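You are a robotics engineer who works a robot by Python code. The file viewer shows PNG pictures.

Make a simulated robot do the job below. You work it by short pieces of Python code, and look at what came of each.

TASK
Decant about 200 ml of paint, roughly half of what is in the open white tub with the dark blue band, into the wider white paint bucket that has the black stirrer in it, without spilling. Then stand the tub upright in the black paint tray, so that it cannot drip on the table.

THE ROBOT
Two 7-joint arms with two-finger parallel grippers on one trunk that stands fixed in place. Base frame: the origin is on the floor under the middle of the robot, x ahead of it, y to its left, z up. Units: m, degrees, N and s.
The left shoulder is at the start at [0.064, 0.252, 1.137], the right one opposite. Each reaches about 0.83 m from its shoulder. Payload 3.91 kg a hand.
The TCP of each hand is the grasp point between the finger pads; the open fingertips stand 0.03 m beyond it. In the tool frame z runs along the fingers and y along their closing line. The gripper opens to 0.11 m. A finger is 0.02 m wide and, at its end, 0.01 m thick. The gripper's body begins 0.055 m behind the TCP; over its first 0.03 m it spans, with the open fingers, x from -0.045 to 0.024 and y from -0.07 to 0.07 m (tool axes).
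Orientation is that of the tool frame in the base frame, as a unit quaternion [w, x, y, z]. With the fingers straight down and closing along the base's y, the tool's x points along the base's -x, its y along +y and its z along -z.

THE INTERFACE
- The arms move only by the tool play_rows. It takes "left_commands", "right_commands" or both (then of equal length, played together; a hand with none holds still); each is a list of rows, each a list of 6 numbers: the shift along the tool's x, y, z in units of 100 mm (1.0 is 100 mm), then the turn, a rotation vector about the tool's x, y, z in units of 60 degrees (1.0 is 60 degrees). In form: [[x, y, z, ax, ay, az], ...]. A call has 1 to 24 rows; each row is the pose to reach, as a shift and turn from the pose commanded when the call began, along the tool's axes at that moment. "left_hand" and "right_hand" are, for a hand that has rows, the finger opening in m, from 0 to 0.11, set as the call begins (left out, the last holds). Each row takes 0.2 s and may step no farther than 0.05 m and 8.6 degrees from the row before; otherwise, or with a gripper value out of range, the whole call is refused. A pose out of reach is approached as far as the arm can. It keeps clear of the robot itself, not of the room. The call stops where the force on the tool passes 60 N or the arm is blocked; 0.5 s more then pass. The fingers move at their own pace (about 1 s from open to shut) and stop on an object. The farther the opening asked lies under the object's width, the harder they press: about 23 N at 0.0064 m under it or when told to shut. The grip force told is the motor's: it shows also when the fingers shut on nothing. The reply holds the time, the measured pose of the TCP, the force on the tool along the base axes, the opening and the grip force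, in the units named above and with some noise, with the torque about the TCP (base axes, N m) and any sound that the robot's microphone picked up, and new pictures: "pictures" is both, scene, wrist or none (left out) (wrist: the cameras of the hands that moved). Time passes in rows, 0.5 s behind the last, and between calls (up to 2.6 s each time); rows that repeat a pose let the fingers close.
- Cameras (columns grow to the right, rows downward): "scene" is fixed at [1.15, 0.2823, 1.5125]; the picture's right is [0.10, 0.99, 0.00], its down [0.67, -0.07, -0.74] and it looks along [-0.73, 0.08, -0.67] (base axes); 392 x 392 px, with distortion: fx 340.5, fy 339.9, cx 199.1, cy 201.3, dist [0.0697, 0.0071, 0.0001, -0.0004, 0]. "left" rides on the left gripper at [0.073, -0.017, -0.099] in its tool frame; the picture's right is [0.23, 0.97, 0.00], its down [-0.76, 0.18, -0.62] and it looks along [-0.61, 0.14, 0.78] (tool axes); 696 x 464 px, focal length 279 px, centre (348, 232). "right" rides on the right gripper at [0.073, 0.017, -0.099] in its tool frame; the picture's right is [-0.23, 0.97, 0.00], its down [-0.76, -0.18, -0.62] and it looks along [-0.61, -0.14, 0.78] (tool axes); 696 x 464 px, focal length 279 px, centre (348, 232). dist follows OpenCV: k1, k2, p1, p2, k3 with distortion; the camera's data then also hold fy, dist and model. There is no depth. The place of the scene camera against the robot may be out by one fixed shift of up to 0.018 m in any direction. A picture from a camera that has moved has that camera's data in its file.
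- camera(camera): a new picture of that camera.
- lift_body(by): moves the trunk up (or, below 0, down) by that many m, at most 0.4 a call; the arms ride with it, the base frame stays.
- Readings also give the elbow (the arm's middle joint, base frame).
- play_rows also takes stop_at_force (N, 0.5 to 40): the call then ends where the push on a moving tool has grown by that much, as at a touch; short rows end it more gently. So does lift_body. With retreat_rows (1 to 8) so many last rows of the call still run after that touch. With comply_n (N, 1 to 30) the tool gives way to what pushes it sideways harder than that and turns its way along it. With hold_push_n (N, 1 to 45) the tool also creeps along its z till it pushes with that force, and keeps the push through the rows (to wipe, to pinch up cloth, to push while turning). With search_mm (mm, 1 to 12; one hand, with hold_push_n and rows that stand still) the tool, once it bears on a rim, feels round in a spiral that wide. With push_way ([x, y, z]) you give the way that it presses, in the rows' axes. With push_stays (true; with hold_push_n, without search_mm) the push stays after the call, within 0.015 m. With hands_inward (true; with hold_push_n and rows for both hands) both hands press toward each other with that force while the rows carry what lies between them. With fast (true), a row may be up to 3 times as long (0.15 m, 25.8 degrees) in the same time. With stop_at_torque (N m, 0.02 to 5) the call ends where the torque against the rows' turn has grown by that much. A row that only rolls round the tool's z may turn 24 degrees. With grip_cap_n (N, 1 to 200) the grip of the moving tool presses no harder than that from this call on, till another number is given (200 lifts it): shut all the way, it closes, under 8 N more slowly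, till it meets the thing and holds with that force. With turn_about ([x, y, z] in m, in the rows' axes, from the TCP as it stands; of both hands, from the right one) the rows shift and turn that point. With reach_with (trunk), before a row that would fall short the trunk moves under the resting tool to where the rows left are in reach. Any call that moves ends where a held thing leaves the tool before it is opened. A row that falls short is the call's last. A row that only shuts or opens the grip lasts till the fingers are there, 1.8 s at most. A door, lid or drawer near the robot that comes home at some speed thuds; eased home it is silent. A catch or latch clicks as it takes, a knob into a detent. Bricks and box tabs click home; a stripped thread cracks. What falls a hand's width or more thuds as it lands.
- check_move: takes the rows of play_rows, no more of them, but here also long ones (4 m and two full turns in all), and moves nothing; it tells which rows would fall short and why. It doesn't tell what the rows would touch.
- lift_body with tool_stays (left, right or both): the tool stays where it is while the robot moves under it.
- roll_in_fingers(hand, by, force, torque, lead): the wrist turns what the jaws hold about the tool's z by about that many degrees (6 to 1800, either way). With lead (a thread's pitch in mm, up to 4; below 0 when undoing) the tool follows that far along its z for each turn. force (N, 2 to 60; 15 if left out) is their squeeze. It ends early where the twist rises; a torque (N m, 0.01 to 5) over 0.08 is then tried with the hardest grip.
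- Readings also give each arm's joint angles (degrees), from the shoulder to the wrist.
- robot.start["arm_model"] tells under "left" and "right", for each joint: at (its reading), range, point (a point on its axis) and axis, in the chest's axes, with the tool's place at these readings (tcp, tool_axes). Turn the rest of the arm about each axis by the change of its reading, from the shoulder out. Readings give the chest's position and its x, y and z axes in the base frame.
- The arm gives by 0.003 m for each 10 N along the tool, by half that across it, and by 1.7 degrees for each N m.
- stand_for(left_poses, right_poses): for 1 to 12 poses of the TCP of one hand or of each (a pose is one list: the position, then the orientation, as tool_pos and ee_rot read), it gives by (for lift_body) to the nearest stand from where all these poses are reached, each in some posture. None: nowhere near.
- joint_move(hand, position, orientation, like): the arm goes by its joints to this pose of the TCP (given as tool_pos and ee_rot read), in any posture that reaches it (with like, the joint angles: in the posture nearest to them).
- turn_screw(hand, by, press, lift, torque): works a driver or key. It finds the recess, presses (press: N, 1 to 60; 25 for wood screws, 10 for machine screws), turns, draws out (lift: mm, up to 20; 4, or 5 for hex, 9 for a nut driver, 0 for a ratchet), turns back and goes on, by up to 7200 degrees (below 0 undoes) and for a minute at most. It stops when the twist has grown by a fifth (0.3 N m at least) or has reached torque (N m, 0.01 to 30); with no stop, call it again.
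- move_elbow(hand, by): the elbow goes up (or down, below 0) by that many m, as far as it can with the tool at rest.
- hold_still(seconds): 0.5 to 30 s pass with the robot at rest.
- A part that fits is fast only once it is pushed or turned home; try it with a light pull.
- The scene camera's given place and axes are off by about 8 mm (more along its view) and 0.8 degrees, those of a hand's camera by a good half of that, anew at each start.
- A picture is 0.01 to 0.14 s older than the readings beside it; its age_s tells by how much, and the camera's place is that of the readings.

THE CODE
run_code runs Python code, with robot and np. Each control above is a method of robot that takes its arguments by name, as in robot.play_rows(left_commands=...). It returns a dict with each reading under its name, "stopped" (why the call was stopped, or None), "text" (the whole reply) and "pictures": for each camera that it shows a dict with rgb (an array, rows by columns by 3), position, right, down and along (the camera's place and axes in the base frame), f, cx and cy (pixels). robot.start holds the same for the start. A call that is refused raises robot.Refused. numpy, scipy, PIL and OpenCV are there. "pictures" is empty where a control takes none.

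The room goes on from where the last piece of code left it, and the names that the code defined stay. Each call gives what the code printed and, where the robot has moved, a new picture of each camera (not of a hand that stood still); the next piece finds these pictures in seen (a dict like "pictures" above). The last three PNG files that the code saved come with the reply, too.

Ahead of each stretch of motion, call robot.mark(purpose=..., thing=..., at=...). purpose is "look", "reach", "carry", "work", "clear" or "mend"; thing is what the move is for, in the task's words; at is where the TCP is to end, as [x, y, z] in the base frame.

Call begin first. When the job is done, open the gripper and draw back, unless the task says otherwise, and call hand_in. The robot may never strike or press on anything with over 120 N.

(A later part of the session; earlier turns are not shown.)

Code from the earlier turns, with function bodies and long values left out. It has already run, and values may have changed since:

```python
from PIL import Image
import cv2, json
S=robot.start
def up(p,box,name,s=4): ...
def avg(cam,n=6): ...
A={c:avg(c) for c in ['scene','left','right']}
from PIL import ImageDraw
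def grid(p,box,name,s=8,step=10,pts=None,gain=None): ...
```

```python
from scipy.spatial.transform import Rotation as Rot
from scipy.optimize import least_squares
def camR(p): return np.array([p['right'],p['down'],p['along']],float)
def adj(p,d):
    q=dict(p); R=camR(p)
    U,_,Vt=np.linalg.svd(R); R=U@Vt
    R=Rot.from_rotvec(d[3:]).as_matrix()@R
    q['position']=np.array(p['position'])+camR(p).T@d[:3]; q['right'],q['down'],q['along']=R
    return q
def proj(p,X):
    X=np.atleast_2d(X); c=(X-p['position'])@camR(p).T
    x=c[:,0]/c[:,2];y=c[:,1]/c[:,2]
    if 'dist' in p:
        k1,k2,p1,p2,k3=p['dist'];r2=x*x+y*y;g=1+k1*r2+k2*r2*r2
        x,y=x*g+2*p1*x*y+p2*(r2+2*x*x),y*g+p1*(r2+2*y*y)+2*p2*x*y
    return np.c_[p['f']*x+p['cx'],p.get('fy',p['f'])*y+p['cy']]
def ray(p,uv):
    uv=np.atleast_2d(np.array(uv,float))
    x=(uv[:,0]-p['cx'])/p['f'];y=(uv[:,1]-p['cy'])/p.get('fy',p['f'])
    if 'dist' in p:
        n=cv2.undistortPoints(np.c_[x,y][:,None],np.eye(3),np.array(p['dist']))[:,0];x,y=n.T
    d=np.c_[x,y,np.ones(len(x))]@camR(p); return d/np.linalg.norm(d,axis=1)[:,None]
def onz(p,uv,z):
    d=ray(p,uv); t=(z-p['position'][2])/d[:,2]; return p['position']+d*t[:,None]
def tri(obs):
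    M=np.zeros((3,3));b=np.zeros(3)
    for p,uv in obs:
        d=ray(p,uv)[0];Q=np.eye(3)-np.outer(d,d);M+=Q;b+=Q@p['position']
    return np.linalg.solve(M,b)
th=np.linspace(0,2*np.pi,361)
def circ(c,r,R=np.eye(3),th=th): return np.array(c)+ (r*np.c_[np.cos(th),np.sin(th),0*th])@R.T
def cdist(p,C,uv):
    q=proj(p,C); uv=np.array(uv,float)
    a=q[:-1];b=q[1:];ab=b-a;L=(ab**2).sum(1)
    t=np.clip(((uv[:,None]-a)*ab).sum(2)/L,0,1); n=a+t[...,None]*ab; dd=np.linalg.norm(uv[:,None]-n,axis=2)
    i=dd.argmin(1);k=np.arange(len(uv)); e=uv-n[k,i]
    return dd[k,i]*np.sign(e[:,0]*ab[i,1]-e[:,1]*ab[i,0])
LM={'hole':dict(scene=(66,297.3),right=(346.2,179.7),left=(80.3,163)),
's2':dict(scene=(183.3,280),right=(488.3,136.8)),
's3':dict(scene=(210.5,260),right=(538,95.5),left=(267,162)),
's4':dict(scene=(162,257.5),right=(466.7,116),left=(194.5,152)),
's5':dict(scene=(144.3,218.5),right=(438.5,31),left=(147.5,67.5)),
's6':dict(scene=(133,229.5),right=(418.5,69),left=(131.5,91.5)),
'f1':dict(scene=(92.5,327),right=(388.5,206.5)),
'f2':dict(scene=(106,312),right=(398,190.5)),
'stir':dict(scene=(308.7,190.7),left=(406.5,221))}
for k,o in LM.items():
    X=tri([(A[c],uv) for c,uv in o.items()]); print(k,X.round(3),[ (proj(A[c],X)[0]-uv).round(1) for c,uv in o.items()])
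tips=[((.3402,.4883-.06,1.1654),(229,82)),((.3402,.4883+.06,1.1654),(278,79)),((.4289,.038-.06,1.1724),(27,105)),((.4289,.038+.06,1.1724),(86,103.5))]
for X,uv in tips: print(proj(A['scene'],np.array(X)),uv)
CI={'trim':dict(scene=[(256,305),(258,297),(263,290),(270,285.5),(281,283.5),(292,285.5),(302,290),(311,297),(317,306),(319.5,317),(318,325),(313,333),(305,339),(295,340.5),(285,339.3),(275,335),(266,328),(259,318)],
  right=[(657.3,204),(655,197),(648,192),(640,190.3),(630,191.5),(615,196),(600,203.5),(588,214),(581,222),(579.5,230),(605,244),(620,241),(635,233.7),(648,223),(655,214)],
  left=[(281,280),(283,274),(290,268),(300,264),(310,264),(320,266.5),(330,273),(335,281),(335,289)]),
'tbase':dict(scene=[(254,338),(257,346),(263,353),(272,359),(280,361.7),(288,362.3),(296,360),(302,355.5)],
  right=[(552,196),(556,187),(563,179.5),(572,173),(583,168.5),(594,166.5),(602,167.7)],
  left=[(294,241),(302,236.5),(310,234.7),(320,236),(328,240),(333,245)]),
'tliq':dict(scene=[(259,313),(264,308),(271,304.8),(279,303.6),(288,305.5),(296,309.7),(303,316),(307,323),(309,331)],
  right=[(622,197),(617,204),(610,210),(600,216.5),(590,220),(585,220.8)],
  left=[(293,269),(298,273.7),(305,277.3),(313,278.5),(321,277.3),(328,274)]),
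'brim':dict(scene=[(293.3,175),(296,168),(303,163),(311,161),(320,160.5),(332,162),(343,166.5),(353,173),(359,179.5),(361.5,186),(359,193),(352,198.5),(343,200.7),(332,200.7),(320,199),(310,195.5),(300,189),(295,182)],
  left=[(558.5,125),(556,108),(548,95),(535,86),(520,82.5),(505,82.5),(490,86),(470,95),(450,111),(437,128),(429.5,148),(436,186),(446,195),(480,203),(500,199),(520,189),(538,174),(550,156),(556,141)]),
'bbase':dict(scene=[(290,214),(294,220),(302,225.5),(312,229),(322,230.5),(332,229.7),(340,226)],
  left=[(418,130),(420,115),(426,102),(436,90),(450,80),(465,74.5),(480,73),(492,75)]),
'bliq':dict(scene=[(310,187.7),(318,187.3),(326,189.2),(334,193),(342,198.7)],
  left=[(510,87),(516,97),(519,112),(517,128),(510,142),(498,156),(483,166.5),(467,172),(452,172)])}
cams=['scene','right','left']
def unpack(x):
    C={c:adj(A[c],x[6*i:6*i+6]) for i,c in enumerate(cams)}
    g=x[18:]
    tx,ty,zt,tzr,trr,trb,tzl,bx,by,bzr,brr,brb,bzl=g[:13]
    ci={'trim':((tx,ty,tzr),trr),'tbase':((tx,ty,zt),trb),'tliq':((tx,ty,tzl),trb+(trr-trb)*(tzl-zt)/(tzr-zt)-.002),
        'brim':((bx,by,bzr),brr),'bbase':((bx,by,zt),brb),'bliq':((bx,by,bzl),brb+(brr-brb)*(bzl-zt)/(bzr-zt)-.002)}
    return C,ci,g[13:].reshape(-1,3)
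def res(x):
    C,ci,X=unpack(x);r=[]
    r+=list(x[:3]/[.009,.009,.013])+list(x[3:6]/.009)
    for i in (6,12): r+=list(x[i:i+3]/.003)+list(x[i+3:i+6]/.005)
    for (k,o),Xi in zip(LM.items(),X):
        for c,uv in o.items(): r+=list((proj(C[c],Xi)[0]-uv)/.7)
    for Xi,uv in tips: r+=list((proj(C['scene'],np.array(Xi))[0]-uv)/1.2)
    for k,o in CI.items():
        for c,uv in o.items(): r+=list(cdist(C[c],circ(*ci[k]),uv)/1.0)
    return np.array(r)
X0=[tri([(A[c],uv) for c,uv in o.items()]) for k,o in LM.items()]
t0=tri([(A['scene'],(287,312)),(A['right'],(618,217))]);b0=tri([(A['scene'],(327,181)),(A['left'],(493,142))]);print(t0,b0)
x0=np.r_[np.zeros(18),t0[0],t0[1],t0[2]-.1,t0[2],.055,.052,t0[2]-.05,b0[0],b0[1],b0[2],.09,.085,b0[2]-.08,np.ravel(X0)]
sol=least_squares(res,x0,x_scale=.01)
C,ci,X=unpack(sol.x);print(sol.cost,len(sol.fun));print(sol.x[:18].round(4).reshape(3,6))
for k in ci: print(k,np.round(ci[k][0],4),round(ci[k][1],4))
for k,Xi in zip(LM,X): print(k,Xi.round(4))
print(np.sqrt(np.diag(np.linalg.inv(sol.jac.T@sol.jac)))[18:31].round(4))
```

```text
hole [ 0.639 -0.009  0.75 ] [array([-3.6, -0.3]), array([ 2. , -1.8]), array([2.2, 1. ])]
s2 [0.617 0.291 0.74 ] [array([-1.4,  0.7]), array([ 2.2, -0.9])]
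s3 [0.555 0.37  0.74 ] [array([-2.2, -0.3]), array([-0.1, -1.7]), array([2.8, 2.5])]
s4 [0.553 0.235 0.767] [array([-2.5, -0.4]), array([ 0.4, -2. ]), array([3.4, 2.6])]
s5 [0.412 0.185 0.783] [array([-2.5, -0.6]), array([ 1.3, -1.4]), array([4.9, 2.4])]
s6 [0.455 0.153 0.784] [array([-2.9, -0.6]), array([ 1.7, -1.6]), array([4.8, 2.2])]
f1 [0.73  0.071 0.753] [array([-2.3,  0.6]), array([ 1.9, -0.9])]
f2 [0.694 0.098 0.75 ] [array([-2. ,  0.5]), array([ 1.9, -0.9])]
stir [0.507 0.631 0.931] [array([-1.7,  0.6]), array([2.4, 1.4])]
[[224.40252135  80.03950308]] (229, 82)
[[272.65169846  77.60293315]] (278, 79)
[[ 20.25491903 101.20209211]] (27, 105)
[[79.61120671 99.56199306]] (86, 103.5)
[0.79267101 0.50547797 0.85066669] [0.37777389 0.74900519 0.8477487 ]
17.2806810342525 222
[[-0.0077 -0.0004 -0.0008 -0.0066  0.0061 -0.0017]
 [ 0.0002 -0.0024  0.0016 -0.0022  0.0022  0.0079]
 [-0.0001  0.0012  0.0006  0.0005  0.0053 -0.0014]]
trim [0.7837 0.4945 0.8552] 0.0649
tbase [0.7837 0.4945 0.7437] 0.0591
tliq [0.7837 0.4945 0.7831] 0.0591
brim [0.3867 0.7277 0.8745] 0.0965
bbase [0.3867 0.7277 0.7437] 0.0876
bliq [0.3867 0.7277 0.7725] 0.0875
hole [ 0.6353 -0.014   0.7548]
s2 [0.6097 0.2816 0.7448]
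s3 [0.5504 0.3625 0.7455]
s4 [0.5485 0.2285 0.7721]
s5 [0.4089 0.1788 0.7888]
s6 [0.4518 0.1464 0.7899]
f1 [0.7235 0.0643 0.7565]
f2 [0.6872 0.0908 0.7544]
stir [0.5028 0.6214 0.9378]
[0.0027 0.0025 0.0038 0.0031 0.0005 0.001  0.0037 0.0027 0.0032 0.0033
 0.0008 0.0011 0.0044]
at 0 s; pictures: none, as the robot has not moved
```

```python
zt=0.7437
print('well step bottom (scene)',onz(C['scene'],[(196,233),(177,261.5),(158.5,290)],.746).round(3))
print('well step bottom (left)',onz(C['left'],[(246,117),(225,146)],.746).round(3))
print('well outer (right)',onz(C['right'],[(578,66),(540,116),(500,168)],.746).round(3))
print('well outer (left)',onz(C['left'],[(292,158),(265,187),(238,215)],.746).round(3))
print('well side (right)',onz(C['right'],[(532,35),(576,60),(447,166),(463,172)],.746).round(3))
print('well side (left)',onz(C['left'],[(232,216),(220,209)],.746).round(3))
for n,o in {'c1':dict(scene=(235,232),right=(617,57),left=(301,163)),'c2':dict(scene=(84,257),right=(356,149),left=(66,134)),'c3':dict(scene=(140,198),left=(114,5)),'c4':dict(scene=(190,307),left=(229,236)),
  'steptop1':dict(scene=(189.5,226),right=(529,29)),'steptop2':dict(scene=(147,285.5),right=(441,168.5))}.items():
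    Xi=tri([(C[c],uv) for c,uv in o.items()]); print(n,Xi.round(3),[ (proj(C[c],Xi)[0]-uv).round(1) for c,uv in o.items()])
print('jug',tri([(C['scene'],(351,153)),(C['left'],(672,52))]).round(3))
print('table edge',onz(C['scene'],[(0,328),(60,281),(165,203),(320,85)],zt).round(3),onz(C['right'],[(640,223),(690,187)],zt).round(3),onz(C['left'],[(360,295),(690,172)],zt).round(3))
def quat(R):
    q=Rot.from_matrix(R).as_quat(); return [float(q[3]),*map(float,q[:3])]
def mat(q): return Rot.from_quat([*q[1:],q[0]]).as_matrix()
def Rz(a): return Rot.from_euler('z',a,degrees=True).as_matrix()
def Rx(a): return Rot.from_euler('x',a,degrees=True).as_matrix()
def Ry(a): return Rot.from_euler('y',a,degrees=True).as_matrix()
Rd=np.diag([-1.,1,-1])
T=np.array([.7837,.4945,.8552])
def graspP(az,lean,flip=False,depth=.02):
    # az: azimuth of pinch point from tub centre
    n=np.array([np.cos(np.radians(az)),np.sin(np.radians(az)),0])
    R=Rz(az+90+(180 if flip else 0))@Rd@Ry(lean)
    return T+n*.063-[0,0,depth],R
for az,fl in [(-70,False),(-100,False),(-130,False),(-160,False),(110,True),(140,True),(170,True),(200,True)]:
    for lean in (0,-20,-40):
        p,R=graspP(az,lean,fl)
        r=robot.stand_for(left_poses=[[*map(float,p),*quat(R)]])
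        print(az,lean,p.round(3),R[:,2].round(2),r.get('text'))
```

```text
well step bottom (scene) [[0.445 0.331 0.746]
 [0.547 0.268 0.746]
 [0.634 0.216 0.746]]
well step bottom (left) [[0.467 0.319 0.746]
 [0.534 0.278 0.746]]
well outer (right) [[0.516 0.42  0.746]
 [0.589 0.373 0.746]
 [0.685 0.311 0.746]]
well outer (left) [[0.529 0.412 0.746]
 [0.611 0.361 0.746]
 [0.704 0.301 0.746]]
well side (right) [[0.452 0.336 0.746]
 [0.505 0.415 0.746]
 [0.655 0.201 0.746]
 [0.677 0.234 0.746]]
well side (left) [[0.71  0.287 0.746]
 [0.695 0.259 0.746]]
c1 [0.504 0.437 0.803] [array([-0.2, -0.4]), array([-0.6,  3.4]), array([ 0.7, -2.1])]
c2 [0.55  0.025 0.803] [array([-1.1,  0.1]), array([ 0.7, -1.8]), array([0.7, 1.4])]
c3 [0.335 0.165 0.809] [array([-0.6, -0.4]), array([2.2, 1.1])]
c4 [0.725 0.295 0.801] [array([1. , 0.2]), array([-1.1, -0.3])]
steptop1 [0.439 0.314 0.774] [array([ 0.5, -0.3]), array([-1.4,  0.8])]
steptop2 [0.64  0.185 0.777] [array([-1.8,  0.7]), array([ 2.3, -0.9])]
jug [0.215 0.895 0.848]
table edge [[ 0.692 -0.152  0.744]
 [ 0.575 -0.043  0.744]
 [ 0.296  0.241  0.744]
 [-0.548  1.082  0.744]] [[0.915 0.663 0.744]
 [0.827 0.73  0.744]] [[0.929 0.662 0.744]
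 [0.369 1.248 0.744]]
-70 0 [0.805 0.435 0.835] [ 0.  0. -1.] by: None
-70 -20 [0.805 0.435 0.835] [ 0.32  0.12 -0.94] by: None
-70 -40 [0.805 0.435 0.835] [ 0.6   0.22 -0.77] by: -0.3
-100 0 [0.773 0.432 0.835] [ 0.  0. -1.] by: None
-100 -20 [0.773 0.432 0.835] [ 0.34 -0.06 -0.94] by: None
-100 -40 [0.773 0.432 0.835] [ 0.63 -0.11 -0.77] by: -0.3
-130 0 [0.743 0.446 0.835] [ 0.  0. -1.] by: None
-130 -20 [0.743 0.446 0.835] [ 0.26 -0.22 -0.94] by: None
-130 -40 [0.743 0.446 0.835] [ 0.49 -0.41 -0.77] by: -0.3
-160 0 [0.724 0.473 0.835] [ 0.  0. -1.] by: None
-160 -20 [0.724 0.473 0.835] [ 0.12 -0.32 -0.94] by: None
-160 -40 [0.724 0.473 0.835] [ 0.22 -0.6  -0.77] by: None
110 0 [0.762 0.554 0.835] [ 0.  0. -1.] by: None
110 -20 [0.762 0.554 0.835] [ 0.32  0.12 -0.94] by: None
110 -40 [0.762 0.554 0.835] [ 0.6   0.22 -0.77] by: -0.3
140 0 [0.735 0.535 0.835] [ 0.  0. -1.] by: None
140 -20 [0.735 0.535 0.835] [ 0.22  0.26 -0.94] by: None
140 -40 [0.735 0.535 0.835] [ 0.41  0.49 -0.77] by: -0.3
170 0 [0.722 0.505 0.835] [ 0.  0. -1.] by: None
170 -20 [0.722 0.505 0.835] [ 0.06  0.34 -0.94] by: None
170 -40 [0.722 0.505 0.835] [ 0.11  0.63 -0.77] by: -0.3
200 0 [0.724 0.473 0.835] [ 0.  0. -1.] by: None
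200 -20 [0.724 0.473 0.835] [-0.12  0.32 -0.94] by: None
200 -40 [0.724 0.473 0.835] [-0.22  0.6  -0.77] by: None
at 0 s; pictures: scene
```

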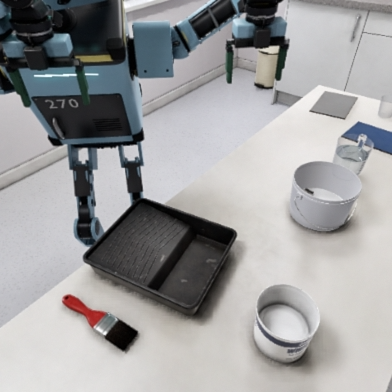

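```python
import time
def sf(p,R):
    r=robot.stand_for(left_poses=[[*map(float,p),*quat(R)]]); return r['by']
t=time.time()
for az,fl in [(-70,False),(-90,False),(-110,False),(-130,False),(110,True),(130,True),(150,True),(170,True)]:
    print(az,[(lean,sf(*graspP(az,lean,fl))) for lean in (-25,-30,-35,-40,-45,-50,-60,-70)])
print(time.time()-t)
```

```text
-70 [(-25, None), (-30, None), (-35, -0.3), (-40, -0.3), (-45, -0.3), (-50, -0.3), (-60, -0.3), (-70, -0.3)]
-90 [(-25, None), (-30, -0.3), (-35, -0.3), (-40, -0.3), (-45, -0.3), (-50, -0.3), (-60, -0.3), (-70, -0.3)]
-110 [(-25, None), (-30, -0.3), (-35, -0.3), (-40, -0.3), (-45, -0.3), (-50, -0.3), (-60, -0.3), (-70, -0.3)]
-130 [(-25, None), (-30, None), (-35, None), (-40, -0.3), (-45, -0.3), (-50, -0.3), (-60, -0.3), (-70, -0.3)]
110 [(-25, None), (-30, None), (-35, None), (-40, -0.3), (-45, -0.3), (-50, -0.3), (-60, -0.3), (-70, -0.3)]
130 [(-25, None), (-30, -0.3), (-35, -0.3), (-40, -0.3), (-45, -0.3), (-50, -0.3), (-60, -0.3), (-70, -0.3)]
150 [(-25, None), (-30, -0.3), (-35, -0.3), (-40, -0.3), (-45, -0.3), (-50, -0.3), (-60, -0.3), (-70, -0.3)]
170 [(-25, None), (-30, None), (-35, -0.3), (-40, -0.3), (-45, -0.3), (-50, -0.3), (-60, -0.3), (-70, -0.3)]
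11.849566221237183
at 0 s; pictures: scene
```

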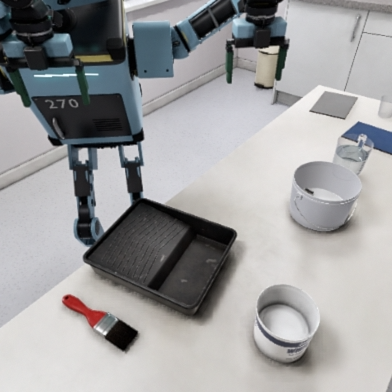

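```python
AM=S['arm_model']['left']
at=np.array(AM['at']);rng=np.array(AM['range']);PT=np.array(AM['point']);AX=np.array(AM['axis']);AX/=np.linalg.norm(AX,axis=1)[:,None]
def orth(M):
    U,_,Vt=np.linalg.svd(M);return U@Vt
TA=orth(np.array(AM['tool_axes']).T)
def fk(q,chest,full=False):
    cp,cR=chest
    R=np.eye(3);t=np.zeros(3);pts=[];axs=[]
    for i in range(7):
        pts.append(R@PT[i]+t);axs.append(R@AX[i])
        Ri=Rot.from_rotvec(AX[i]*np.radians(q[i]-at[i])).as_matrix()
        t=R@(PT[i]-Ri@PT[i])+t;R=R@Ri
    p=cp+cR@(R@np.array(AM['tcp'])+t);Rt=cR@R@TA
    if full: return p,Rt,cp+np.array(pts)@cR.T,np.array(axs)@cR.T
    return p,Rt
def chest_of(r): return np.array(r['chest position']),orth(np.array(r['chest axes']).T)
ch0=chest_of(S)
p,R,pts,axs=fk(at,ch0,True);print(p,R.round(2),pts.round(3))
print(np.linalg.norm(pts[3]-pts[1]),np.linalg.norm(pts[5]-pts[3]),np.linalg.norm(p-pts[5]))
for e in (2,10,20,30,45,60):
    q=at.copy();q[3]=e;_,_,pp,_=fk(q,ch0,True);print(e,np.linalg.norm(pp[5]-pp[1]))
def row_to(p0,R0,p,R): return [*map(float,R0.T@(p-p0)*10),*map(float,Rot.from_matrix(R0.T@R).as_rotvec()/np.radians(60))]
pL=np.array(S['left_tool_pos']);RL=mat(S['left_ee_rot'])
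for az,fl,lean in [(-90,False,-60),(-90,False,-30),(130,True,-30),(-90,False,-20)]:
    r=robot.check_move(left_commands=[row_to(pL,RL,*graspP(az,lean,fl))]);print(r['text'])
Rh=Rd@Ry(-90);print(Rh.round(2))
for z in (1.3,1.15,1.0,.85,.7):
    print(z,[(round(x,2),sf(np.array([x,.252,z]),Rh)) for x in np.arange(.76,1.0,.02)])
```

```text
[0.34043716 0.48712494 1.19588967] [[-1. -0. -0.]
 [-0.  1.  0.]
 [-0.  0. -1.]] [[0.063 0.181 1.136]
 [0.063 0.251 1.136]
 [0.05  0.338 1.183]
 [0.048 0.54  1.303]
 [0.144 0.54  1.341]
 [0.34  0.487 1.386]
 [0.34  0.487 1.331]]
0.3341506546454757 0.308620948738092 0.19002276179447558
2 0.6409049720034403
10 0.642758139838202
20 0.6406783439516018
30 0.6337304072574862
45 0.6143070726179957
60 0.584392766969203
left hand would fall short: row 1 (row 1: joint 1 at its end (1 is at the shoulder); short by 0.018 m and 2.0 degrees; another posture of the arm reaches the last pose; with reach_with the robot looks for a place from which the rows are in reach)
left hand would fall short: row 1 (row 1: joint 1, 2 at its end (1 is at the shoulder); short by 0.052 m and 3.0 degrees; the last pose is in reach with the trunk moved by -0.1 m; with reach_with the robot looks for a place from which the rows are in reach)
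left hand would fall short: row 1 (row 1: joint 1, 2 at its end (1 is at the shoulder); short by 0.036 m and 3.0 degrees; the last pose is in reach with the trunk moved by -0.1 m; with reach_with the robot looks for a place from which the rows are in reach)
left hand would fall short: row 1 (row 1: joint 1, 2 at its end (1 is at the shoulder); short by 0.085 m and 3.0 degrees; the last pose is in reach with the trunk moved by -0.25 m; with reach_with the robot looks for a place from which the rows are in reach)
[[-0.  0.  1.]
 [ 0.  1.  0.]
 [-1.  0. -0.]]
1.3 [(np.float64(0.76), 0.0), (np.float64(0.78), 0.0), (np.float64(0.8), 0.0), (np.float64(0.82), 0.0), (np.float64(0.84), 0.0), (np.float64(0.86), None), (np.float64(0.88), None), (np.float64(0.9), None), (np.float64(0.92), None), (np.float64(0.94), None), (np.float64(0.96), None), (np.float64(0.98), None)]
1.15 [(np.float64(0.76), 0.0), (np.float64(0.78), 0.0), (np.float64(0.8), -0.1), (np.float64(0.82), -0.1), (np.float64(0.84), -0.1), (np.float64(0.86), -0.1), (np.float64(0.88), None), (np.float64(0.9), None), (np.float64(0.92), None), (np.float64(0.94), None), (np.float64(0.96), None), (np.float64(0.98), None)]
1.0 [(np.float64(0.76), -0.1), (np.float64(0.78), -0.1), (np.float64(0.8), -0.2), (np.float64(0.82), -0.3), (np.float64(0.84), -0.3), (np.float64(0.86), -0.3), (np.float64(0.88), -0.3), (np.float64(0.9), -0.3), (np.float64(0.92), None), (np.float64(0.94), None), (np.float64(0.96), None), (np.float64(0.98), None)]
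0.85 [(np.float64(0.76), -0.2), (np.float64(0.78), -0.2), (np.float64(0.8), -0.2), (np.float64(0.82), -0.3), (np.float64(0.84), -0.3), (np.float64(0.86), -0.4), (np.float64(0.88), -0.4), (np.float64(0.9), -0.4), (np.float64(0.92), -0.4), (np.float64(0.94), -0.4), (np.float64(0.96), None), (np.float64(0.98), None)]
0.7 [(np.float64(0.76), -0.3), (np.float64(0.78), -0.3), (np.float64(0.8), -0.3), (np.float64(0.82), -0.3), (np.float64(0.84), -0.4), (np.float64(0.86), -0.4), (np.float64(0.88), -0.4), (np.float64(0.9), -0.4), (np.float64(0.92), -0.4), (np.float64(0.94), -0.4), (np.float64(0.96), None), (np.float64(0.98), None)]
at 0 s; pictures: scene
```

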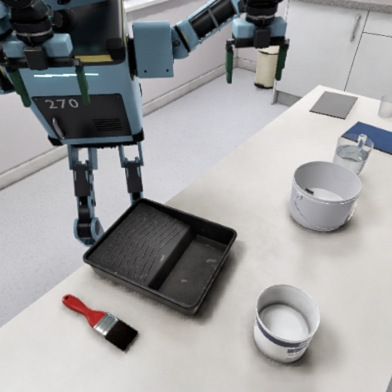

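```python
import re
def cm(p,R):
    t=robot.check_move(left_commands=[row_to(pL,RL,p,R)])['text']
    m=re.search(r'trunk moved by (-?[\d.]+)',t)
    if m: return m.group(1)
    if 'another posture' in t: return 'post'
    if 'fall short' not in t: return 'ok'
    return 'no'
t=time.time()
for az,fl in [(-70,False),(-90,False),(-110,False),(-130,False),(-160,False),(110,True),(130,True),(150,True),(170,True),(200,True)]:
    print(az,[(lean,cm(*graspP(az,lean,fl))) for lean in (0,-10,-15,-20,-25,-30,-35,-40,-45)])
print(time.time()-t)
print(robot.check_move(left_commands=[row_to(pL,RL,*graspP(200,0,True))])['text'])
```

```text
-70 [(0, 'no'), (-10, 'no'), (-15, 'no'), (-20, 'no'), (-25, '-0.3'), (-30, '-0.15'), (-35, '-0.1'), (-40, '-0.05'), (-45, '-0.05')]
-90 [(0, 'no'), (-10, 'no'), (-15, 'no'), (-20, '-0.25'), (-25, '-0.15'), (-30, '-0.1'), (-35, '-0.05'), (-40, 'post'), (-45, 'post')]
-110 [(0, 'no'), (-10, 'no'), (-15, 'no'), (-20, '-0.2'), (-25, '-0.1'), (-30, '-0.05'), (-35, '-0.05'), (-40, '-0.05'), (-45, 'post')]
-130 [(0, 'no'), (-10, 'no'), (-15, 'no'), (-20, '-0.2'), (-25, '-0.15'), (-30, '-0.1'), (-35, '-0.1'), (-40, '-0.1'), (-45, '-0.05')]
-160 [(0, 'no'), (-10, 'no'), (-15, 'no'), (-20, 'no'), (-25, 'no'), (-30, 'no'), (-35, 'no'), (-40, 'no'), (-45, 'no')]
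110 [(0, 'no'), (-10, 'no'), (-15, 'no'), (-20, 'no'), (-25, '-0.3'), (-30, '-0.15'), (-35, '-0.1'), (-40, '-0.05'), (-45, '-0.05')]
130 [(0, 'no'), (-10, 'no'), (-15, 'no'), (-20, '-0.25'), (-25, '-0.15'), (-30, '-0.1'), (-35, '-0.05'), (-40, 'post'), (-45, 'post')]
150 [(0, 'no'), (-10, 'no'), (-15, 'no'), (-20, '-0.2'), (-25, '-0.1'), (-30, '-0.05'), (-35, '-0.05'), (-40, '-0.05'), (-45, 'post')]
170 [(0, 'no'), (-10, 'no'), (-15, '-0.3'), (-20, '-0.2'), (-25, '-0.15'), (-30, '-0.15'), (-35, '-0.1'), (-40, '-0.1'), (-45, '-0.1')]
200 [(0, 'no'), (-10, 'no'), (-15, 'no'), (-20, 'no'), (-25, 'no'), (-30, 'no'), (-35, 'no'), (-40, 'no'), (-45, 'no')]
50.64064693450928
left hand would fall short: row 1 (row 1: joint 1, 2 at its end (1 is at the shoulder); short by 0.09 m and 19.0 degrees; no clear posture reaches the last pose from here; with reach_with the robot looks for a place from which the rows are in reach)
at 0 s; pictures: scene
```

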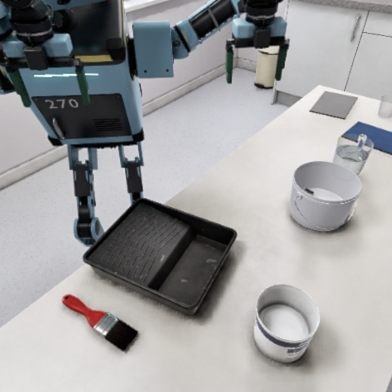

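```python
def ik(p,R,chest,q0,wq=.0005,elb=None,welb=.02):
    def f(q):
        pp,RR,pts,_=fk(q,chest,True)
        r=[(pp-p)*10,Rot.from_matrix(RR@R.T).as_rotvec()*2,(q-q0)*wq]
        if elb is not None: r.append((pts[3]-elb)*welb*10)
        return np.concatenate(r)
    s=least_squares(f,np.clip(q0,rng[:,0]+2.1,rng[:,1]-2.1),bounds=(rng[:,0]+2,rng[:,1]-2))
    pp,RR,pts,_=fk(s.x,chest,True)
    return s.x,np.linalg.norm(pp-p),np.degrees(Rot.from_matrix(RR@R.T).magnitude()),pts[3]
def u(az): return np.array([np.cos(np.radians(az)),np.sin(np.radians(az)),0])
ez=np.array([0,0,1.])
# tub frame: origin rim centre, x toward lip, z up.  tool in tub frame:
def tool_in_tub(lean=25,depth=.023,taper=3):
    R=Rz(-90)@Rd@Ry(-lean)   # pinch at az 180
    R=Ry(-taper)@R
    return np.array([-.0635+depth*np.tan(np.radians(taper)),0,-depth]),R
gp,gR=tool_in_tub();print(gp,gR.round(2))
def tubpose(c,d_az,tilt): return np.array(c,float),Rz(d_az)@Ry(tilt)
def lippose(lip,d_az,tilt):
    R=Rz(d_az)@Ry(tilt); return np.array(lip)-R@np.array([.065,0,0]),R
def tool(tp): return tp[0]+tp[1]@gp,tp[1]@gR
B=np.array([.3867,.7277,.8745])
chL=(np.array([.085,0,.947]),Ry(36))
seq=[('grasp',tubpose(T,70,0)),('lift',tubpose([.74,.52,.95],75,0)),('c1',tubpose([.66,.63,1.0],110,0)),('c2',tubpose([.56,.73,1.01],150,5)),
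('c3',lippose(B+[.02,.02,.115],175,30)),('p50',lippose(B+[-.005,.02,.085],175,50)),('p70',lippose(B+[-.005,.02,.06],175,70)),('back',lippose(B+[-.03,.02,.13],175,5)),
('c4',tubpose([.58,.6,1.03],130,0)),('over',tubpose([.58,.32,.95],70,0)),('place',tubpose([.58,.32,.857],70,0))]
rs=np.random.RandomState(0)
p,R=tool(seq[0][1]);sols=[]
for i in range(40):
    q0=rs.uniform(rng[:,0],rng[:,1]);q,e,a,el=ik(p,R,chL,q0,wq=1e-5)
    if e<.001 and a<.5: sols.append((q,el))
for q,el in sorted(sols,key=lambda s:s[0][2]): print(q.round(0),el.round(2))
```

```text
[-0.06229462  0.         -0.023     ] [[ 0.02  1.    0.05]
 [ 0.91  0.   -0.42]
 [-0.42  0.05 -0.91]]
[ 150.   31. -145.   41.  -36.   57.  152.] [0.38 0.41 1.03]
[ 139.   38. -109.   41.  -70.   67.  160.] [0.38 0.43 0.99]
[ 138.   38. -105.   41.  107.  -68.  -20.] [0.38 0.43 0.99]
[120.  35. -53.  41.  66. -83. -21.] [0.39 0.42 0.93]
[113.  26. -17.  41.  35. -92. -28.] [0.4  0.39 0.89]
[113.  15.  15.  41.   2. -96. -40.] [0.42 0.34 0.89]
[116.   9.  34.  41. 162.  95. 132.] [0.43 0.32 0.9 ]
[116.   8.  38.  41. -22. -95. -49.] [0.43 0.31 0.9 ]
[117.   7.  39.  41. 157.  95. 131.] [0.43 0.31 0.91]
[-34. 145.  51.  41. 128. -61. -24.] [0.38 0.42 1.01]
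[-34. 145.  51.  41. -52.  61. 156.] [0.38 0.42 1.01]
[-34. 145.  51.  41. -52.  61. 156.] [0.38 0.42 1.01]
[-34. 145.  51.  41. -52.  61. 156.] [0.38 0.42 1.01]
[-34. 145.  51.  41. 128. -61. -24.] [0.38 0.42 1.01]
[-35. 145.  52.  41. 127. -61. -24.] [0.38 0.42 1.01]
[-37. 144.  59.  41. 120. -63. -22.] [0.38 0.43 1.  ]
[-42. 142.  75.  41. 107. -68. -20.] [0.38 0.43 0.99]
[128.   0.  75.  41. -60. -86. -60.] [0.43 0.28 0.95]
[-44. 142.  80.  41. 103. -69. -20.] [0.38 0.44 0.98]
[-45. 141.  83.  41. 100. -70. -19.] [0.38 0.44 0.98]
[131.  -0.  86.  41. 110.  82. 118.] [0.43 0.28 0.97]
[145.   3. 125.  41.  71.  67. 118.] [0.42 0.3  1.02]
[-60. 145. 129.  41.  65. -84. -21.] [0.39 0.42 0.92]
[147.   6. 135.  41.  60.  64. 120.] [0.42 0.31 1.03]
[148.   7. 139.  41.  56.  62. 121.] [0.41 0.31 1.04]
[150.   8. 145.  41.  49.  60. 123.] [0.41 0.32 1.04]
at 0 s; pictures: none, as the robot has not moved
```

```python
from scipy.spatial.transform import Slerp
def interp(a,b,s):
    return a[0]+(b[0]-a[0])*s, Slerp([0,1],Rot.from_matrix([a[1],b[1]]))(s).as_matrix()
def simseq(seq,q,chest,n=6):
    prev=None
    for name,tp in seq:
        for s in ([1] if prev is None else np.linspace(0,1,n+1)[1:]):
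            p,R=tool(tp if prev is None else interp(prev,tp,s))
            q,e,a,el=ik(p,R,chest,q)
        print(name,p.round(3),R[:,2].round(2),q.round(0),'err',round(e,4),round(a,1),'elbow',el.round(2));prev=tp
    return q
simseq(seq,np.array([138,38,-105,41,107,-68,-20.]),chL)
print()
simseq(seq,np.array([128,38,-80,41,87,-76,-20.]),chL)
pg,Rg=tool(tubpose(T,70,0))
ph=pg-Rg[:,2]*.10+[0,0,.2];print(ph)
qh,e,a,el=ik(ph,Rg,ch0,np.array([138,38,-100,41,107,-68,-20.]));print(qh.round(0),e,a,el.round(3))
for s in np.linspace(0,1,9):
    p,R,pts,_=fk(at+(qh-at)*s,ch0,True);print(p.round(3),R[:,2].round(2),pts[3].round(2))
```

```text
grasp [0.762 0.436 0.832] [ 0.41 -0.1  -0.91] [ 138.   38. -105.   41.  107.  -68.  -20.] err 0.0 0.0 elbow [0.38 0.43 0.99]
lift [0.724 0.46  0.927] [ 0.42 -0.06 -0.91] [ 150.   44. -106.   49.  105.  -76.  -12.] err 0.0 0.0 elbow [0.34 0.46 1.03]
c1 [0.681 0.571 0.977] [ 0.38  0.19 -0.91] [ 157.   46. -113.   42.   96.  -82.   12.] err 0.0 0.0 elbow [0.32 0.47 1.06]
c2 [0.615 0.698 0.993] [ 0.24  0.35 -0.91] [ 155.   41. -117.   11.   91.  -86.   26.] err 0.0014 0.4 elbow [0.34 0.45 1.05]
c3 [0.528 0.737 1.033] [ 0.45  0.39 -0.81] [168.  71. -99.  57.  70. -89.  70.] err 0.0 0.0 elbow [0.2  0.56 1.02]
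p50 [0.481 0.739 1.042] [ 0.7   0.36 -0.62] [168.  89. -90.  78.  70. -80.  79.] err 0.0 0.0 elbow [0.13 0.58 0.96]
p70 [0.447 0.742 1.046] [ 0.87  0.35 -0.35] [168. 102. -88.  90.  73. -64.  84.] err 0.0 0.0 elbow [0.07 0.58 0.91]
back [0.485 0.736 0.993] [ 0.07  0.42 -0.91] [ 162.   69.  -98.   55.   61. -106.   60.] err 0.0 0.0 elbow [0.22 0.55 1.02]
c4 [0.62  0.552 1.007] [ 0.29  0.31 -0.91] [ 156.   55.  -94.   63.   76. -100.   42.] err 0.0 0.0 elbow [0.29 0.51 1.04]
over [0.559 0.261 0.927] [ 0.41 -0.1  -0.91] [148.  56. -88. 111.  92. -85.  35.] err 0.0 0.0 elbow [0.29 0.51 1.01]
place [0.559 0.261 0.834] [ 0.41 -0.1  -0.91] [139.  59. -93. 117.  82. -76.  39.] err 0.0 0.0 elbow [0.29 0.52 0.98]

grasp [0.762 0.436 0.832] [ 0.41 -0.1  -0.91] [129.  38. -79.  41.  87. -75. -19.] err 0.0 0.0 elbow [0.38 0.44 0.96]
lift [0.724 0.46  0.927] [ 0.42 -0.06 -0.91] [138.  44. -79.  49.  86. -85. -11.] err 0.0 0.0 elbow [0.35 0.46 1.  ]
c1 [0.681 0.571 0.977] [ 0.38  0.19 -0.91] [146.  47. -84.  42.  75. -91.  11.] err 0.0 0.0 elbow [0.33 0.48 1.02]
c2 [0.615 0.698 0.993] [ 0.24  0.35 -0.91] [152.  41. -88.  11.  65. -89.  26.] err 0.0014 0.4 elbow [0.34 0.45 1.05]
c3 [0.528 0.737 1.033] [ 0.45  0.39 -0.81] [158.  71. -83.  57.  63. -93.  68.] err 0.0 0.0 elbow [0.21 0.56 1.01]
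p50 [0.481 0.739 1.042] [ 0.7   0.36 -0.62] [158.  89. -79.  78.  70. -81.  79.] err 0.0 0.0 elbow [0.13 0.58 0.96]
p70 [0.447 0.742 1.046] [ 0.87  0.35 -0.35] [159. 102. -82.  90.  75. -62.  85.] err 0.0 0.0 elbow [0.06 0.58 0.92]
back [0.485 0.736 0.993] [ 0.07  0.42 -0.91] [ 158.   69.  -90.   55.   58. -108.   59.] err 0.0 0.0 elbow [0.23 0.55 1.01]
c4 [0.62  0.552 1.007] [ 0.29  0.31 -0.91] [ 152.   55.  -87.   63.   72. -103.   41.] err 0.0 0.0 elbow [0.29 0.51 1.03]
over [0.559 0.261 0.927] [ 0.41 -0.1  -0.91] [143.  56. -81. 111.  90. -89.  35.] err 0.0 0.0 elbow [0.3  0.51 1.  ]
place [0.559 0.261 0.834] [ 0.41 -0.1  -0.91] [134.  59. -86. 117.  80. -79.  38.] err 0.0 0.0 elbow [0.29 0.52 0.96]
[0.72105857 0.4459594  1.12270657]
[ 135.   32. -102.   26.  107.  -79.  -27.] 8.109181763721575e-05 0.02429447117478175 [0.349 0.401 1.222]
[0.34  0.487 1.196] [-0.  0. -1.] [0.05 0.54 1.3 ]
[0.359 0.546 1.159] [ 0.13 -0.22 -0.97] [0.04 0.57 1.24]
[0.392 0.581 1.104] [ 0.22 -0.39 -0.89] [0.07 0.58 1.18]
[0.442 0.585 1.046] [ 0.27 -0.51 -0.82] [0.11 0.58 1.13]
[0.503 0.563 1.001] [ 0.27 -0.56 -0.78] [0.17 0.57 1.1 ]
[0.568 0.526 0.98 ] [ 0.25 -0.56 -0.79] [0.23 0.54 1.1 ]
[0.629 0.488 0.988] [ 0.25 -0.48 -0.84] [0.28 0.5  1.12]
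[0.682 0.461 1.034] [ 0.3  -0.33 -0.9 ] [0.33 0.45 1.17]
[0.721 0.446 1.123] [ 0.41 -0.1  -0.9 ] [0.35 0.4  1.22]
at 0 s; pictures: none, as the robot has not moved
```

```python
def need(p,R):
    s=cm(p,R)
    return 0 if s in('ok','post') else (-9 if s=='no' else float(s))
out={}
for by in (-.1,-.2,-.3):
    W=[]
    for el in (0,-15,-35):
        d=np.array([np.cos(np.radians(el))*np.cos(.35),np.cos(np.radians(el))*np.sin(.35),np.sin(np.radians(el))])
        R=Rz(20)@Rd@Ry(-(90+el-15));c=np.array([.064,.251,1.136+by])
        lo,hi=.6,.76
        for i in range(6):
            m=(lo+hi)/2
            if need(c+d*m+R[:,2]*.19,R)>=by-1e-6: lo=m
            else: hi=m
        W.append(c+d*(lo+hi)/2)
    W=np.array(W)
    s=least_squares(lambda x:np.linalg.norm(W-[x[0],.251,x[1]],axis=1)-.642,[.08,1.136+by])
    print(by,W.round(3).tolist(),s.x.round(3),s.fun.round(3))
```

```text
-0.1 [[0.685, 0.478, 1.036], [0.619, 0.453, 0.878], [0.532, 0.422, 0.687]] [0.08  1.121] [ 0.01  -0.017  0.008]
-0.2 [[0.702, 0.484, 0.936], [0.637, 0.46, 0.773], [0.544, 0.426, 0.578]] [0.099 1.018] [ 0.009 -0.015  0.007]
-0.3 [[0.73, 0.494, 0.836], [0.664, 0.47, 0.665], [0.567, 0.435, 0.461]] [0.129 0.904] [ 0.01  -0.016  0.008]
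at 0 s; pictures: scene
```

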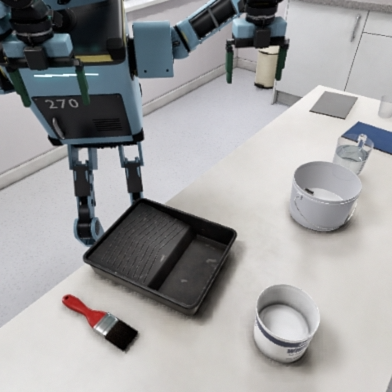

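```python
h=robot.hold_still(seconds=4);print('empty',h['left_contact_force'],h['left_torque'])
TUB='open white tub with the dark blue band'
robot.mark(purpose='reach',thing=TUB,at=[float(v) for v in pg.round(3)])
r=robot.lift_body(by=-0.2);print(r['text'])
```

```text
empty [0.1, -0.4, 0.2] [-0.01, -0.02, 0.04]
t: 7.0
left_tool_pos: [0.3406, 0.4872, 0.9968]
left_ee_rot: [0.002, 0.0, 1.0, 0.0]
left_contact_force: [-0.2, -0.6, 0.2]
left_torque: [0.01, 0.02, -0.03]
left_finger_gap: 0.11
left_gripper_force: 0.0
left_joint angles: [68.2, 110.6, 1.4, 110.2, 119.8, -111.7, 20.9]
left_elbow: [0.0699, 0.5645, 1.0582]
right_tool_pos: [0.4484, 0.0377, 0.9803]
right_ee_rot: [-0.03, -0.001, 1.0, 0.001]
right_contact_force: [-0.1, 0.3, -0.4]
right_torque: [0.02, -0.03, 0.0]
right_finger_gap: 0.11
right_gripper_force: 0.0
right_joint angles: [142.9, 2.1, -66.0, 84.3, -73.4, 115.1, -90.4]
right_elbow: [0.4221, -0.2361, 1.0328]
trunk travel left (down, up): [-0.2, 0.314]
chest position: [0.085, 0.0001, 0.9539]
chest axes: [[0.7779, 0.0, -0.6284], [0.0, 1.0, 0.0], [0.6284, 0.0, 0.7779]]
the right hand was carried 0.019 m aside
at 7 s; pictures: scene, right, left
```

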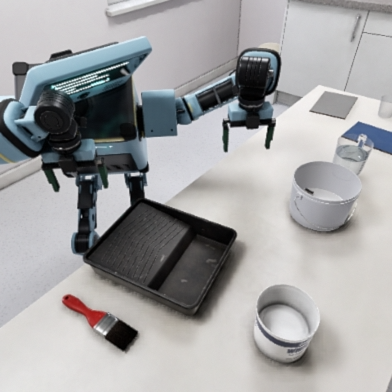

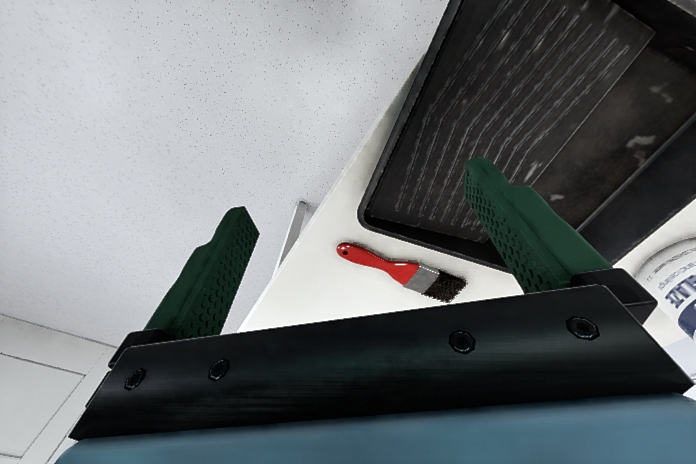

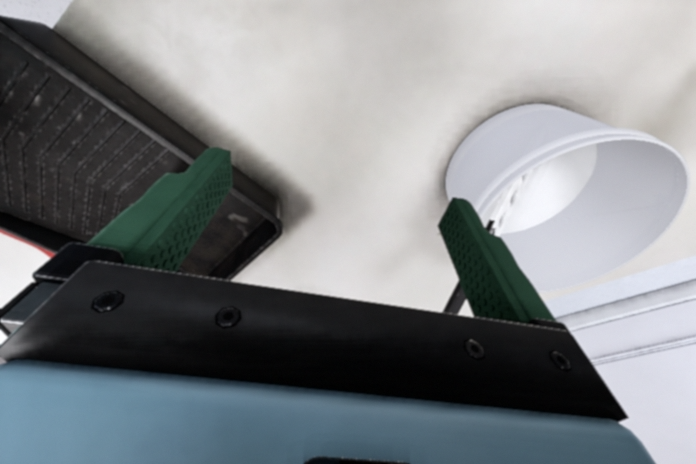

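```python
R1=r; ch=chest_of(r)
A1={c:avg(c,4) for c in ['scene','left','right']}
grid(A1['right'],(480,0,696,330),'a.png',4,step=20,gain=(0,130))
grid(A1['left'],(430,90,696,320),'b.png',4,step=20)
grid(A1['left'],(120,120,320,300),'c.png',5,step=20,gain=(0,150))
p0=np.array(r['left_tool_pos']);R0=mat(r['left_ee_rot'])
pre=pg-Rg[:,2]*.075+[0,0,.01]
path=[interp((p0,R0),(pre,Rg),s) for s in np.linspace(0,1,9)[1:]]+[(pg,Rg)]
print(robot.check_move(left_commands=[row_to(p0,R0,*x) for x in path])['text'])
full=path[::2]+[tool(tp) for n,tp in seq[1:]]
print(robot.check_move(left_commands=[row_to(p0,R0,*x) for x in full])['text'])
q=np.array(r['left_joint angles'])
for x in path:
    q,e,a,el=ik(*x,ch,q);print(q.round(0),round(e,4),el.round(2))
simseq(seq,q,ch)
```

```text
every row is in reach
left hand would fall short: row 8 (row 8: the arm is stretched; short by 0.005 m and 1.0 degrees; another posture of the arm reaches the last pose; with reach_with the robot looks for a place from which the rows are in reach)
[  54.  113.    9.  107.  119. -102.   17.] 0.0 [0.09 0.56 1.08]
[ 42. 117.  14. 102. 119. -93.  12.] 0.0 [0.12 0.55 1.1 ]
[ 30. 121.  19.  97. 120. -85.   8.] 0.0 [0.15 0.53 1.11]
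[ 20. 125.  23.  91. 121. -78.   4.] 0.0 [0.19 0.52 1.12]
[ 11. 128.  27.  83. 123. -72.  -1.] 0.0 [0.23 0.5  1.12]
[  1. 133.  32.  75. 126. -67.  -7.] 0.0 [0.27 0.49 1.11]
[ -8. 137.  36.  64. 129. -65. -14.] 0.0 [0.3  0.47 1.1 ]
[-18. 143.  41.  49. 133. -64. -22.] 0.0 [0.35 0.44 1.07]
[-32. 145.  51.  41. 128. -60. -24.] 0.0001 [0.38 0.42 1.02]
grasp [0.762 0.436 0.832] [ 0.41 -0.1  -0.91] [-32. 145.  51.  41. 128. -60. -24.] err 0.0 0.0 elbow [0.38 0.42 1.02]
lift [0.724 0.46  0.927] [ 0.42 -0.06 -0.91] [-18. 140.  47.  49. 125. -67. -16.] err 0.0 0.0 elbow [0.34 0.45 1.07]
c1 [0.681 0.571 0.977] [ 0.38  0.19 -0.91] [-11. 139.  37.  43. 119. -73.  10.] err 0.0 0.0 elbow [0.32 0.46 1.09]
c2 [0.615 0.698 0.993] [ 0.24  0.35 -0.91] [-19. 140.  33.  13. 120. -83.  26.] err 0.0005 0.1 elbow [0.34 0.45 1.06]
c3 [0.528 0.737 1.033] [ 0.45  0.39 -0.81] [ 23. 119.  19.  58. 101. -71.  72.] err 0.0 0.0 elbow [0.18 0.54 1.1 ]
p50 [0.481 0.739 1.042] [ 0.7   0.36 -0.62] [ 64.  93.  13.  79.  73. -77.  80.] err 0.0001 0.0 elbow [0.12 0.58 0.97]
p70 [0.447 0.742 1.046] [ 0.87  0.35 -0.35] [ 63.  67.  46.  91.  54. -85.  74.] err 0.0 0.0 elbow [0.16 0.57 0.85]
back [0.485 0.736 0.993] [ 0.07  0.42 -0.91] [ 14. 119.  25.  56.  92. -90.  64.] err 0.0 0.0 elbow [0.2  0.54 1.09]
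c4 [0.62  0.552 1.007] [ 0.29  0.31 -0.91] [  2. 132.  38.  64. 104. -82.  42.] err 0.0 0.0 elbow [0.26 0.48 1.12]
over [0.559 0.261 0.927] [ 0.41 -0.1  -0.91] [  2. 130.  50. 111. 106. -63.  32.] err 0.0 0.0 elbow [0.25 0.49 1.12]
place [0.559 0.261 0.834] [ 0.41 -0.1  -0.91] [ -5. 130.  44. 117.  93. -53.  40.] err 0.0 0.0 elbow [0.28 0.5  1.09]
at 7 s; pictures: scene, a.png, b.png, c.png
```

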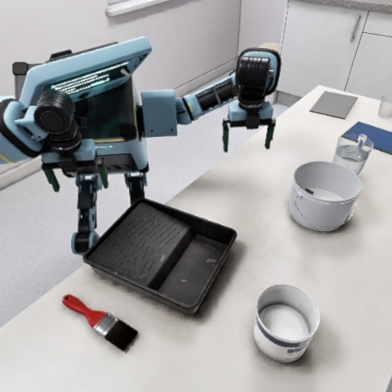

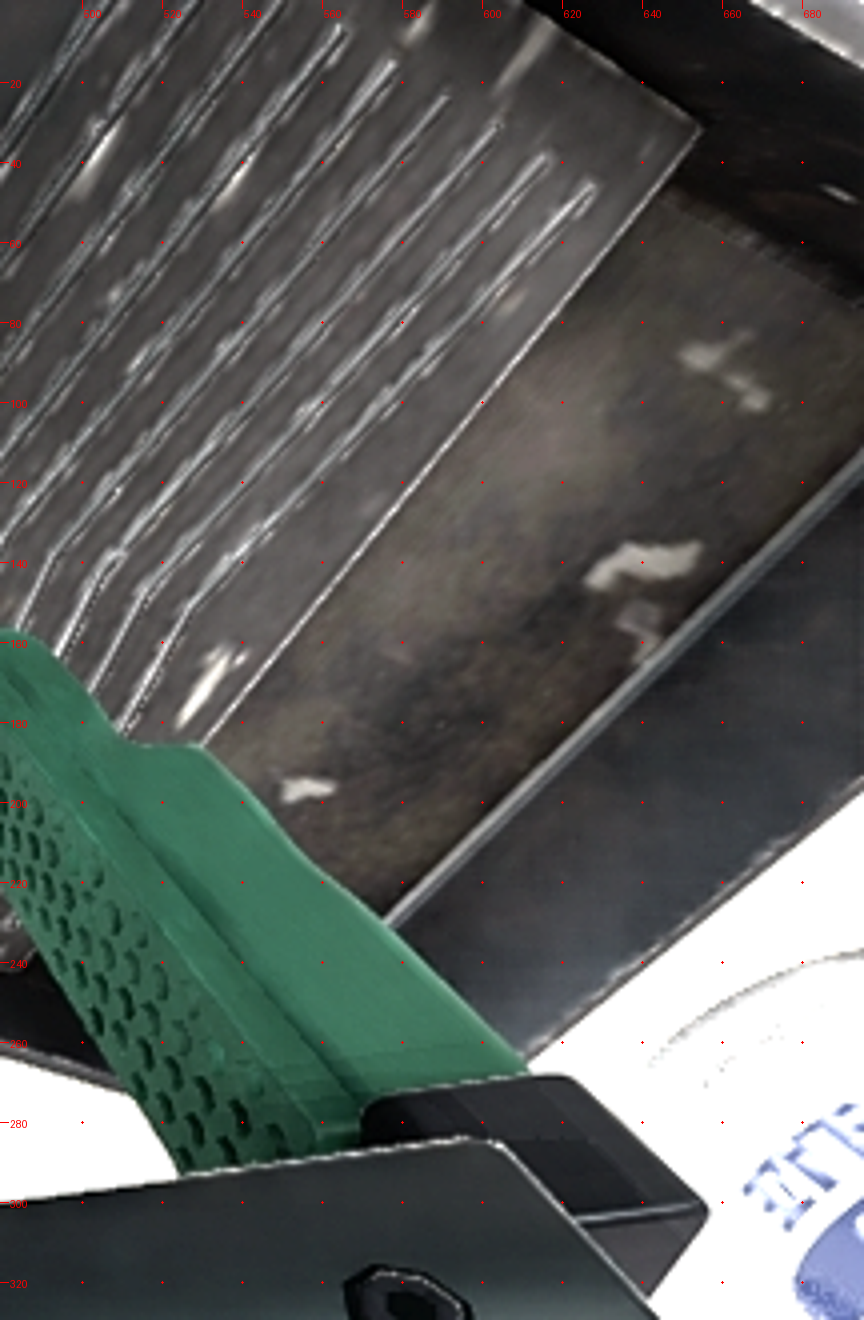

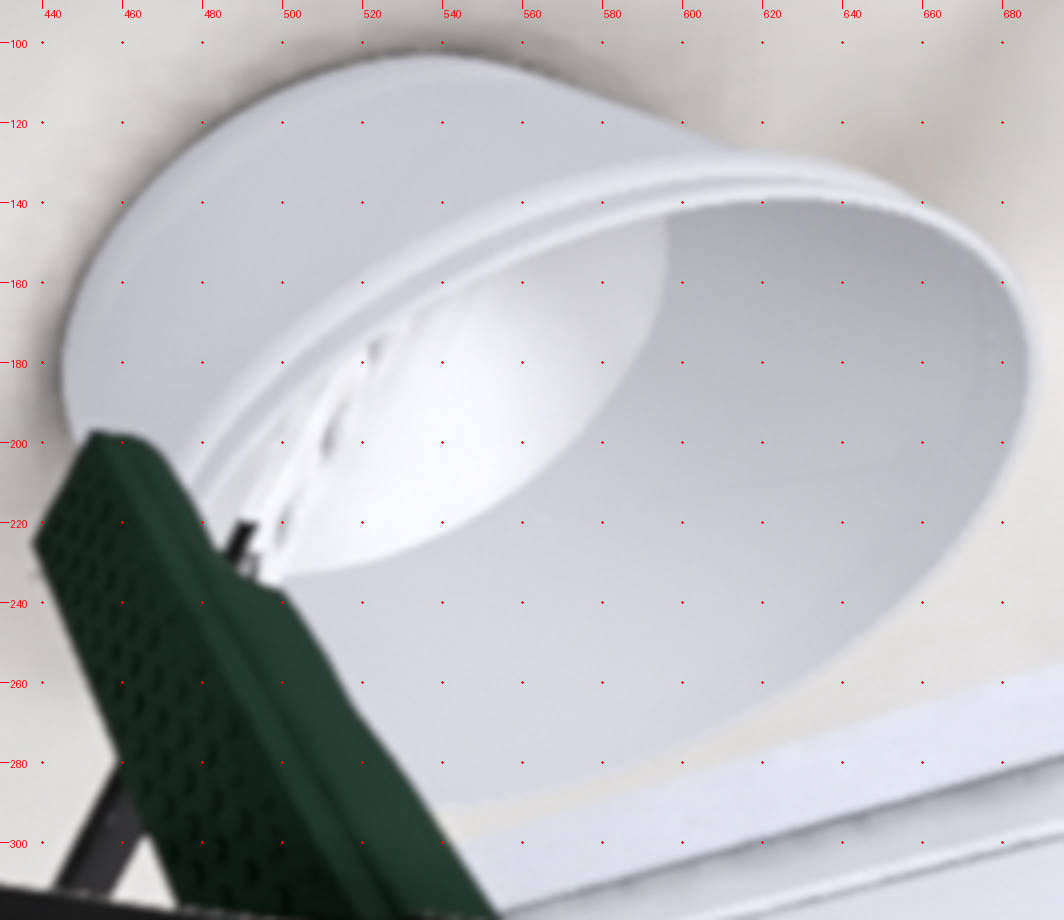

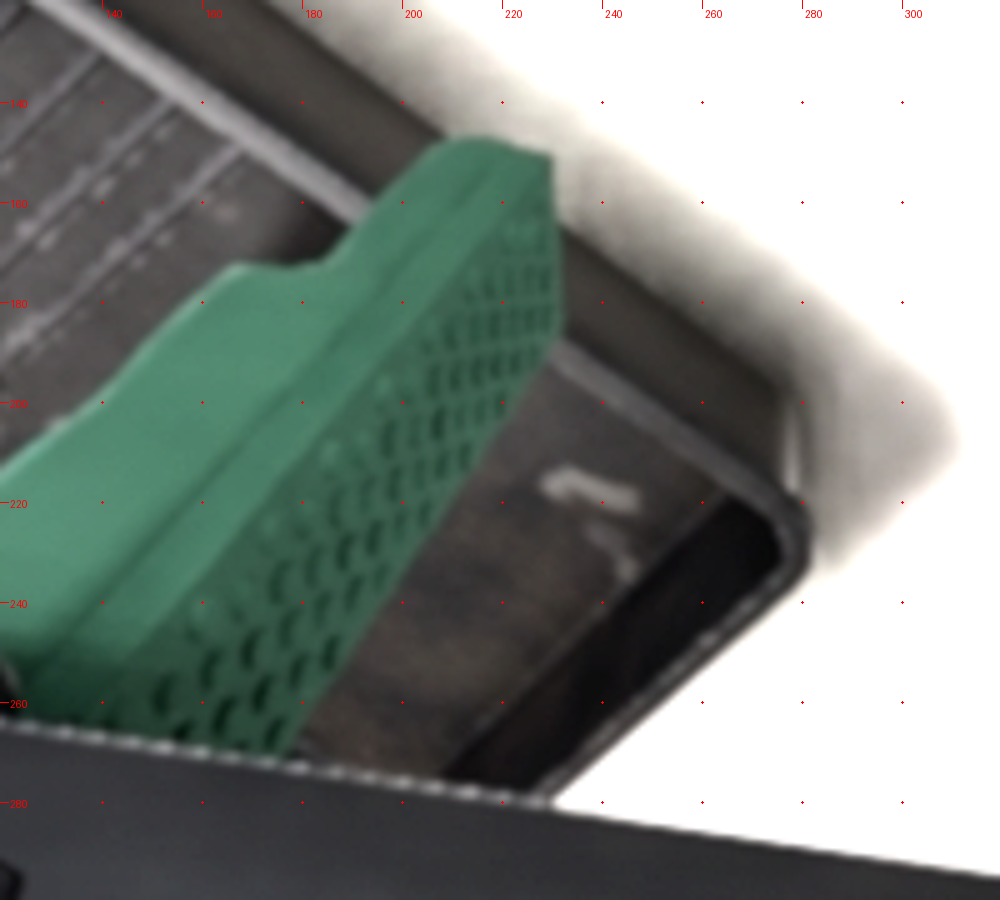

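```python
cmd=(p0,R0)
def ease(n):
    s=np.linspace(0,1,n+1)[1:]; return (1-np.cos(np.pi*s))/2*.7+.3*s
def play(poses,**kw):
    global cmd,last
    rows=[row_to(*cmd,*x) for x in poses]
    last=robot.play_rows(left_commands=rows,**kw)
    if last['stopped']: 
        print('STOPPED',last['stopped']); cmd=(np.array(last['left_tool_pos']),mat(last['left_ee_rot']))
    else: cmd=poses[-1]
    return last
def show(r):
    print(' | '.join(l for l in r['text'].split('\n') if not l.startswith('right_') and not l.startswith('chest axes')))
r=play([interp(cmd,(pre,Rg),s) for s in ease(14)],left_hand=.046);show(r);print(pre,quat(Rg))
A2={c:avg(c,4) for c in ['scene','left']}
pp=[((255,0,0),proj(adj(A2['left'],sol.x[12:18]),circ(*ci[k])[::4])) for k in('trim','tbase','tliq')]
grid(A2['left'],(300,60,696,360),'a.png',3,step=20,pts=pp)
```

```text
t: 10.2 | left_tool_pos: [0.7323, 0.4432, 0.9081] | left_ee_rot: [0.214, 0.173, 0.961, -0.011] | left_contact_force: [0.2, 0.0, 0.1] | left_torque: [-0.01, 0.02, 0.02] | left_finger_gap: 0.0467 | left_gripper_force: 0.1 | left_joint angles: [-19.4, 142.4, 43.7, 48.2, 131.0, -65.1, -21.8] | left_elbow: [0.3488, 0.4386, 1.0685] | left joints allow a turn about the tool's z of: [150.0, -200.0] | trunk travel left (down, up): [-0.2, 0.314] | chest position: [0.0852, 0.0002, 0.9536]
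[0.73139243 0.4434601  0.91007993] [0.2175161991901358, 0.17505358154771478, 0.9601505639449192, -0.01240327510976776]
at 10 s; pictures: scene, left, a.png
```

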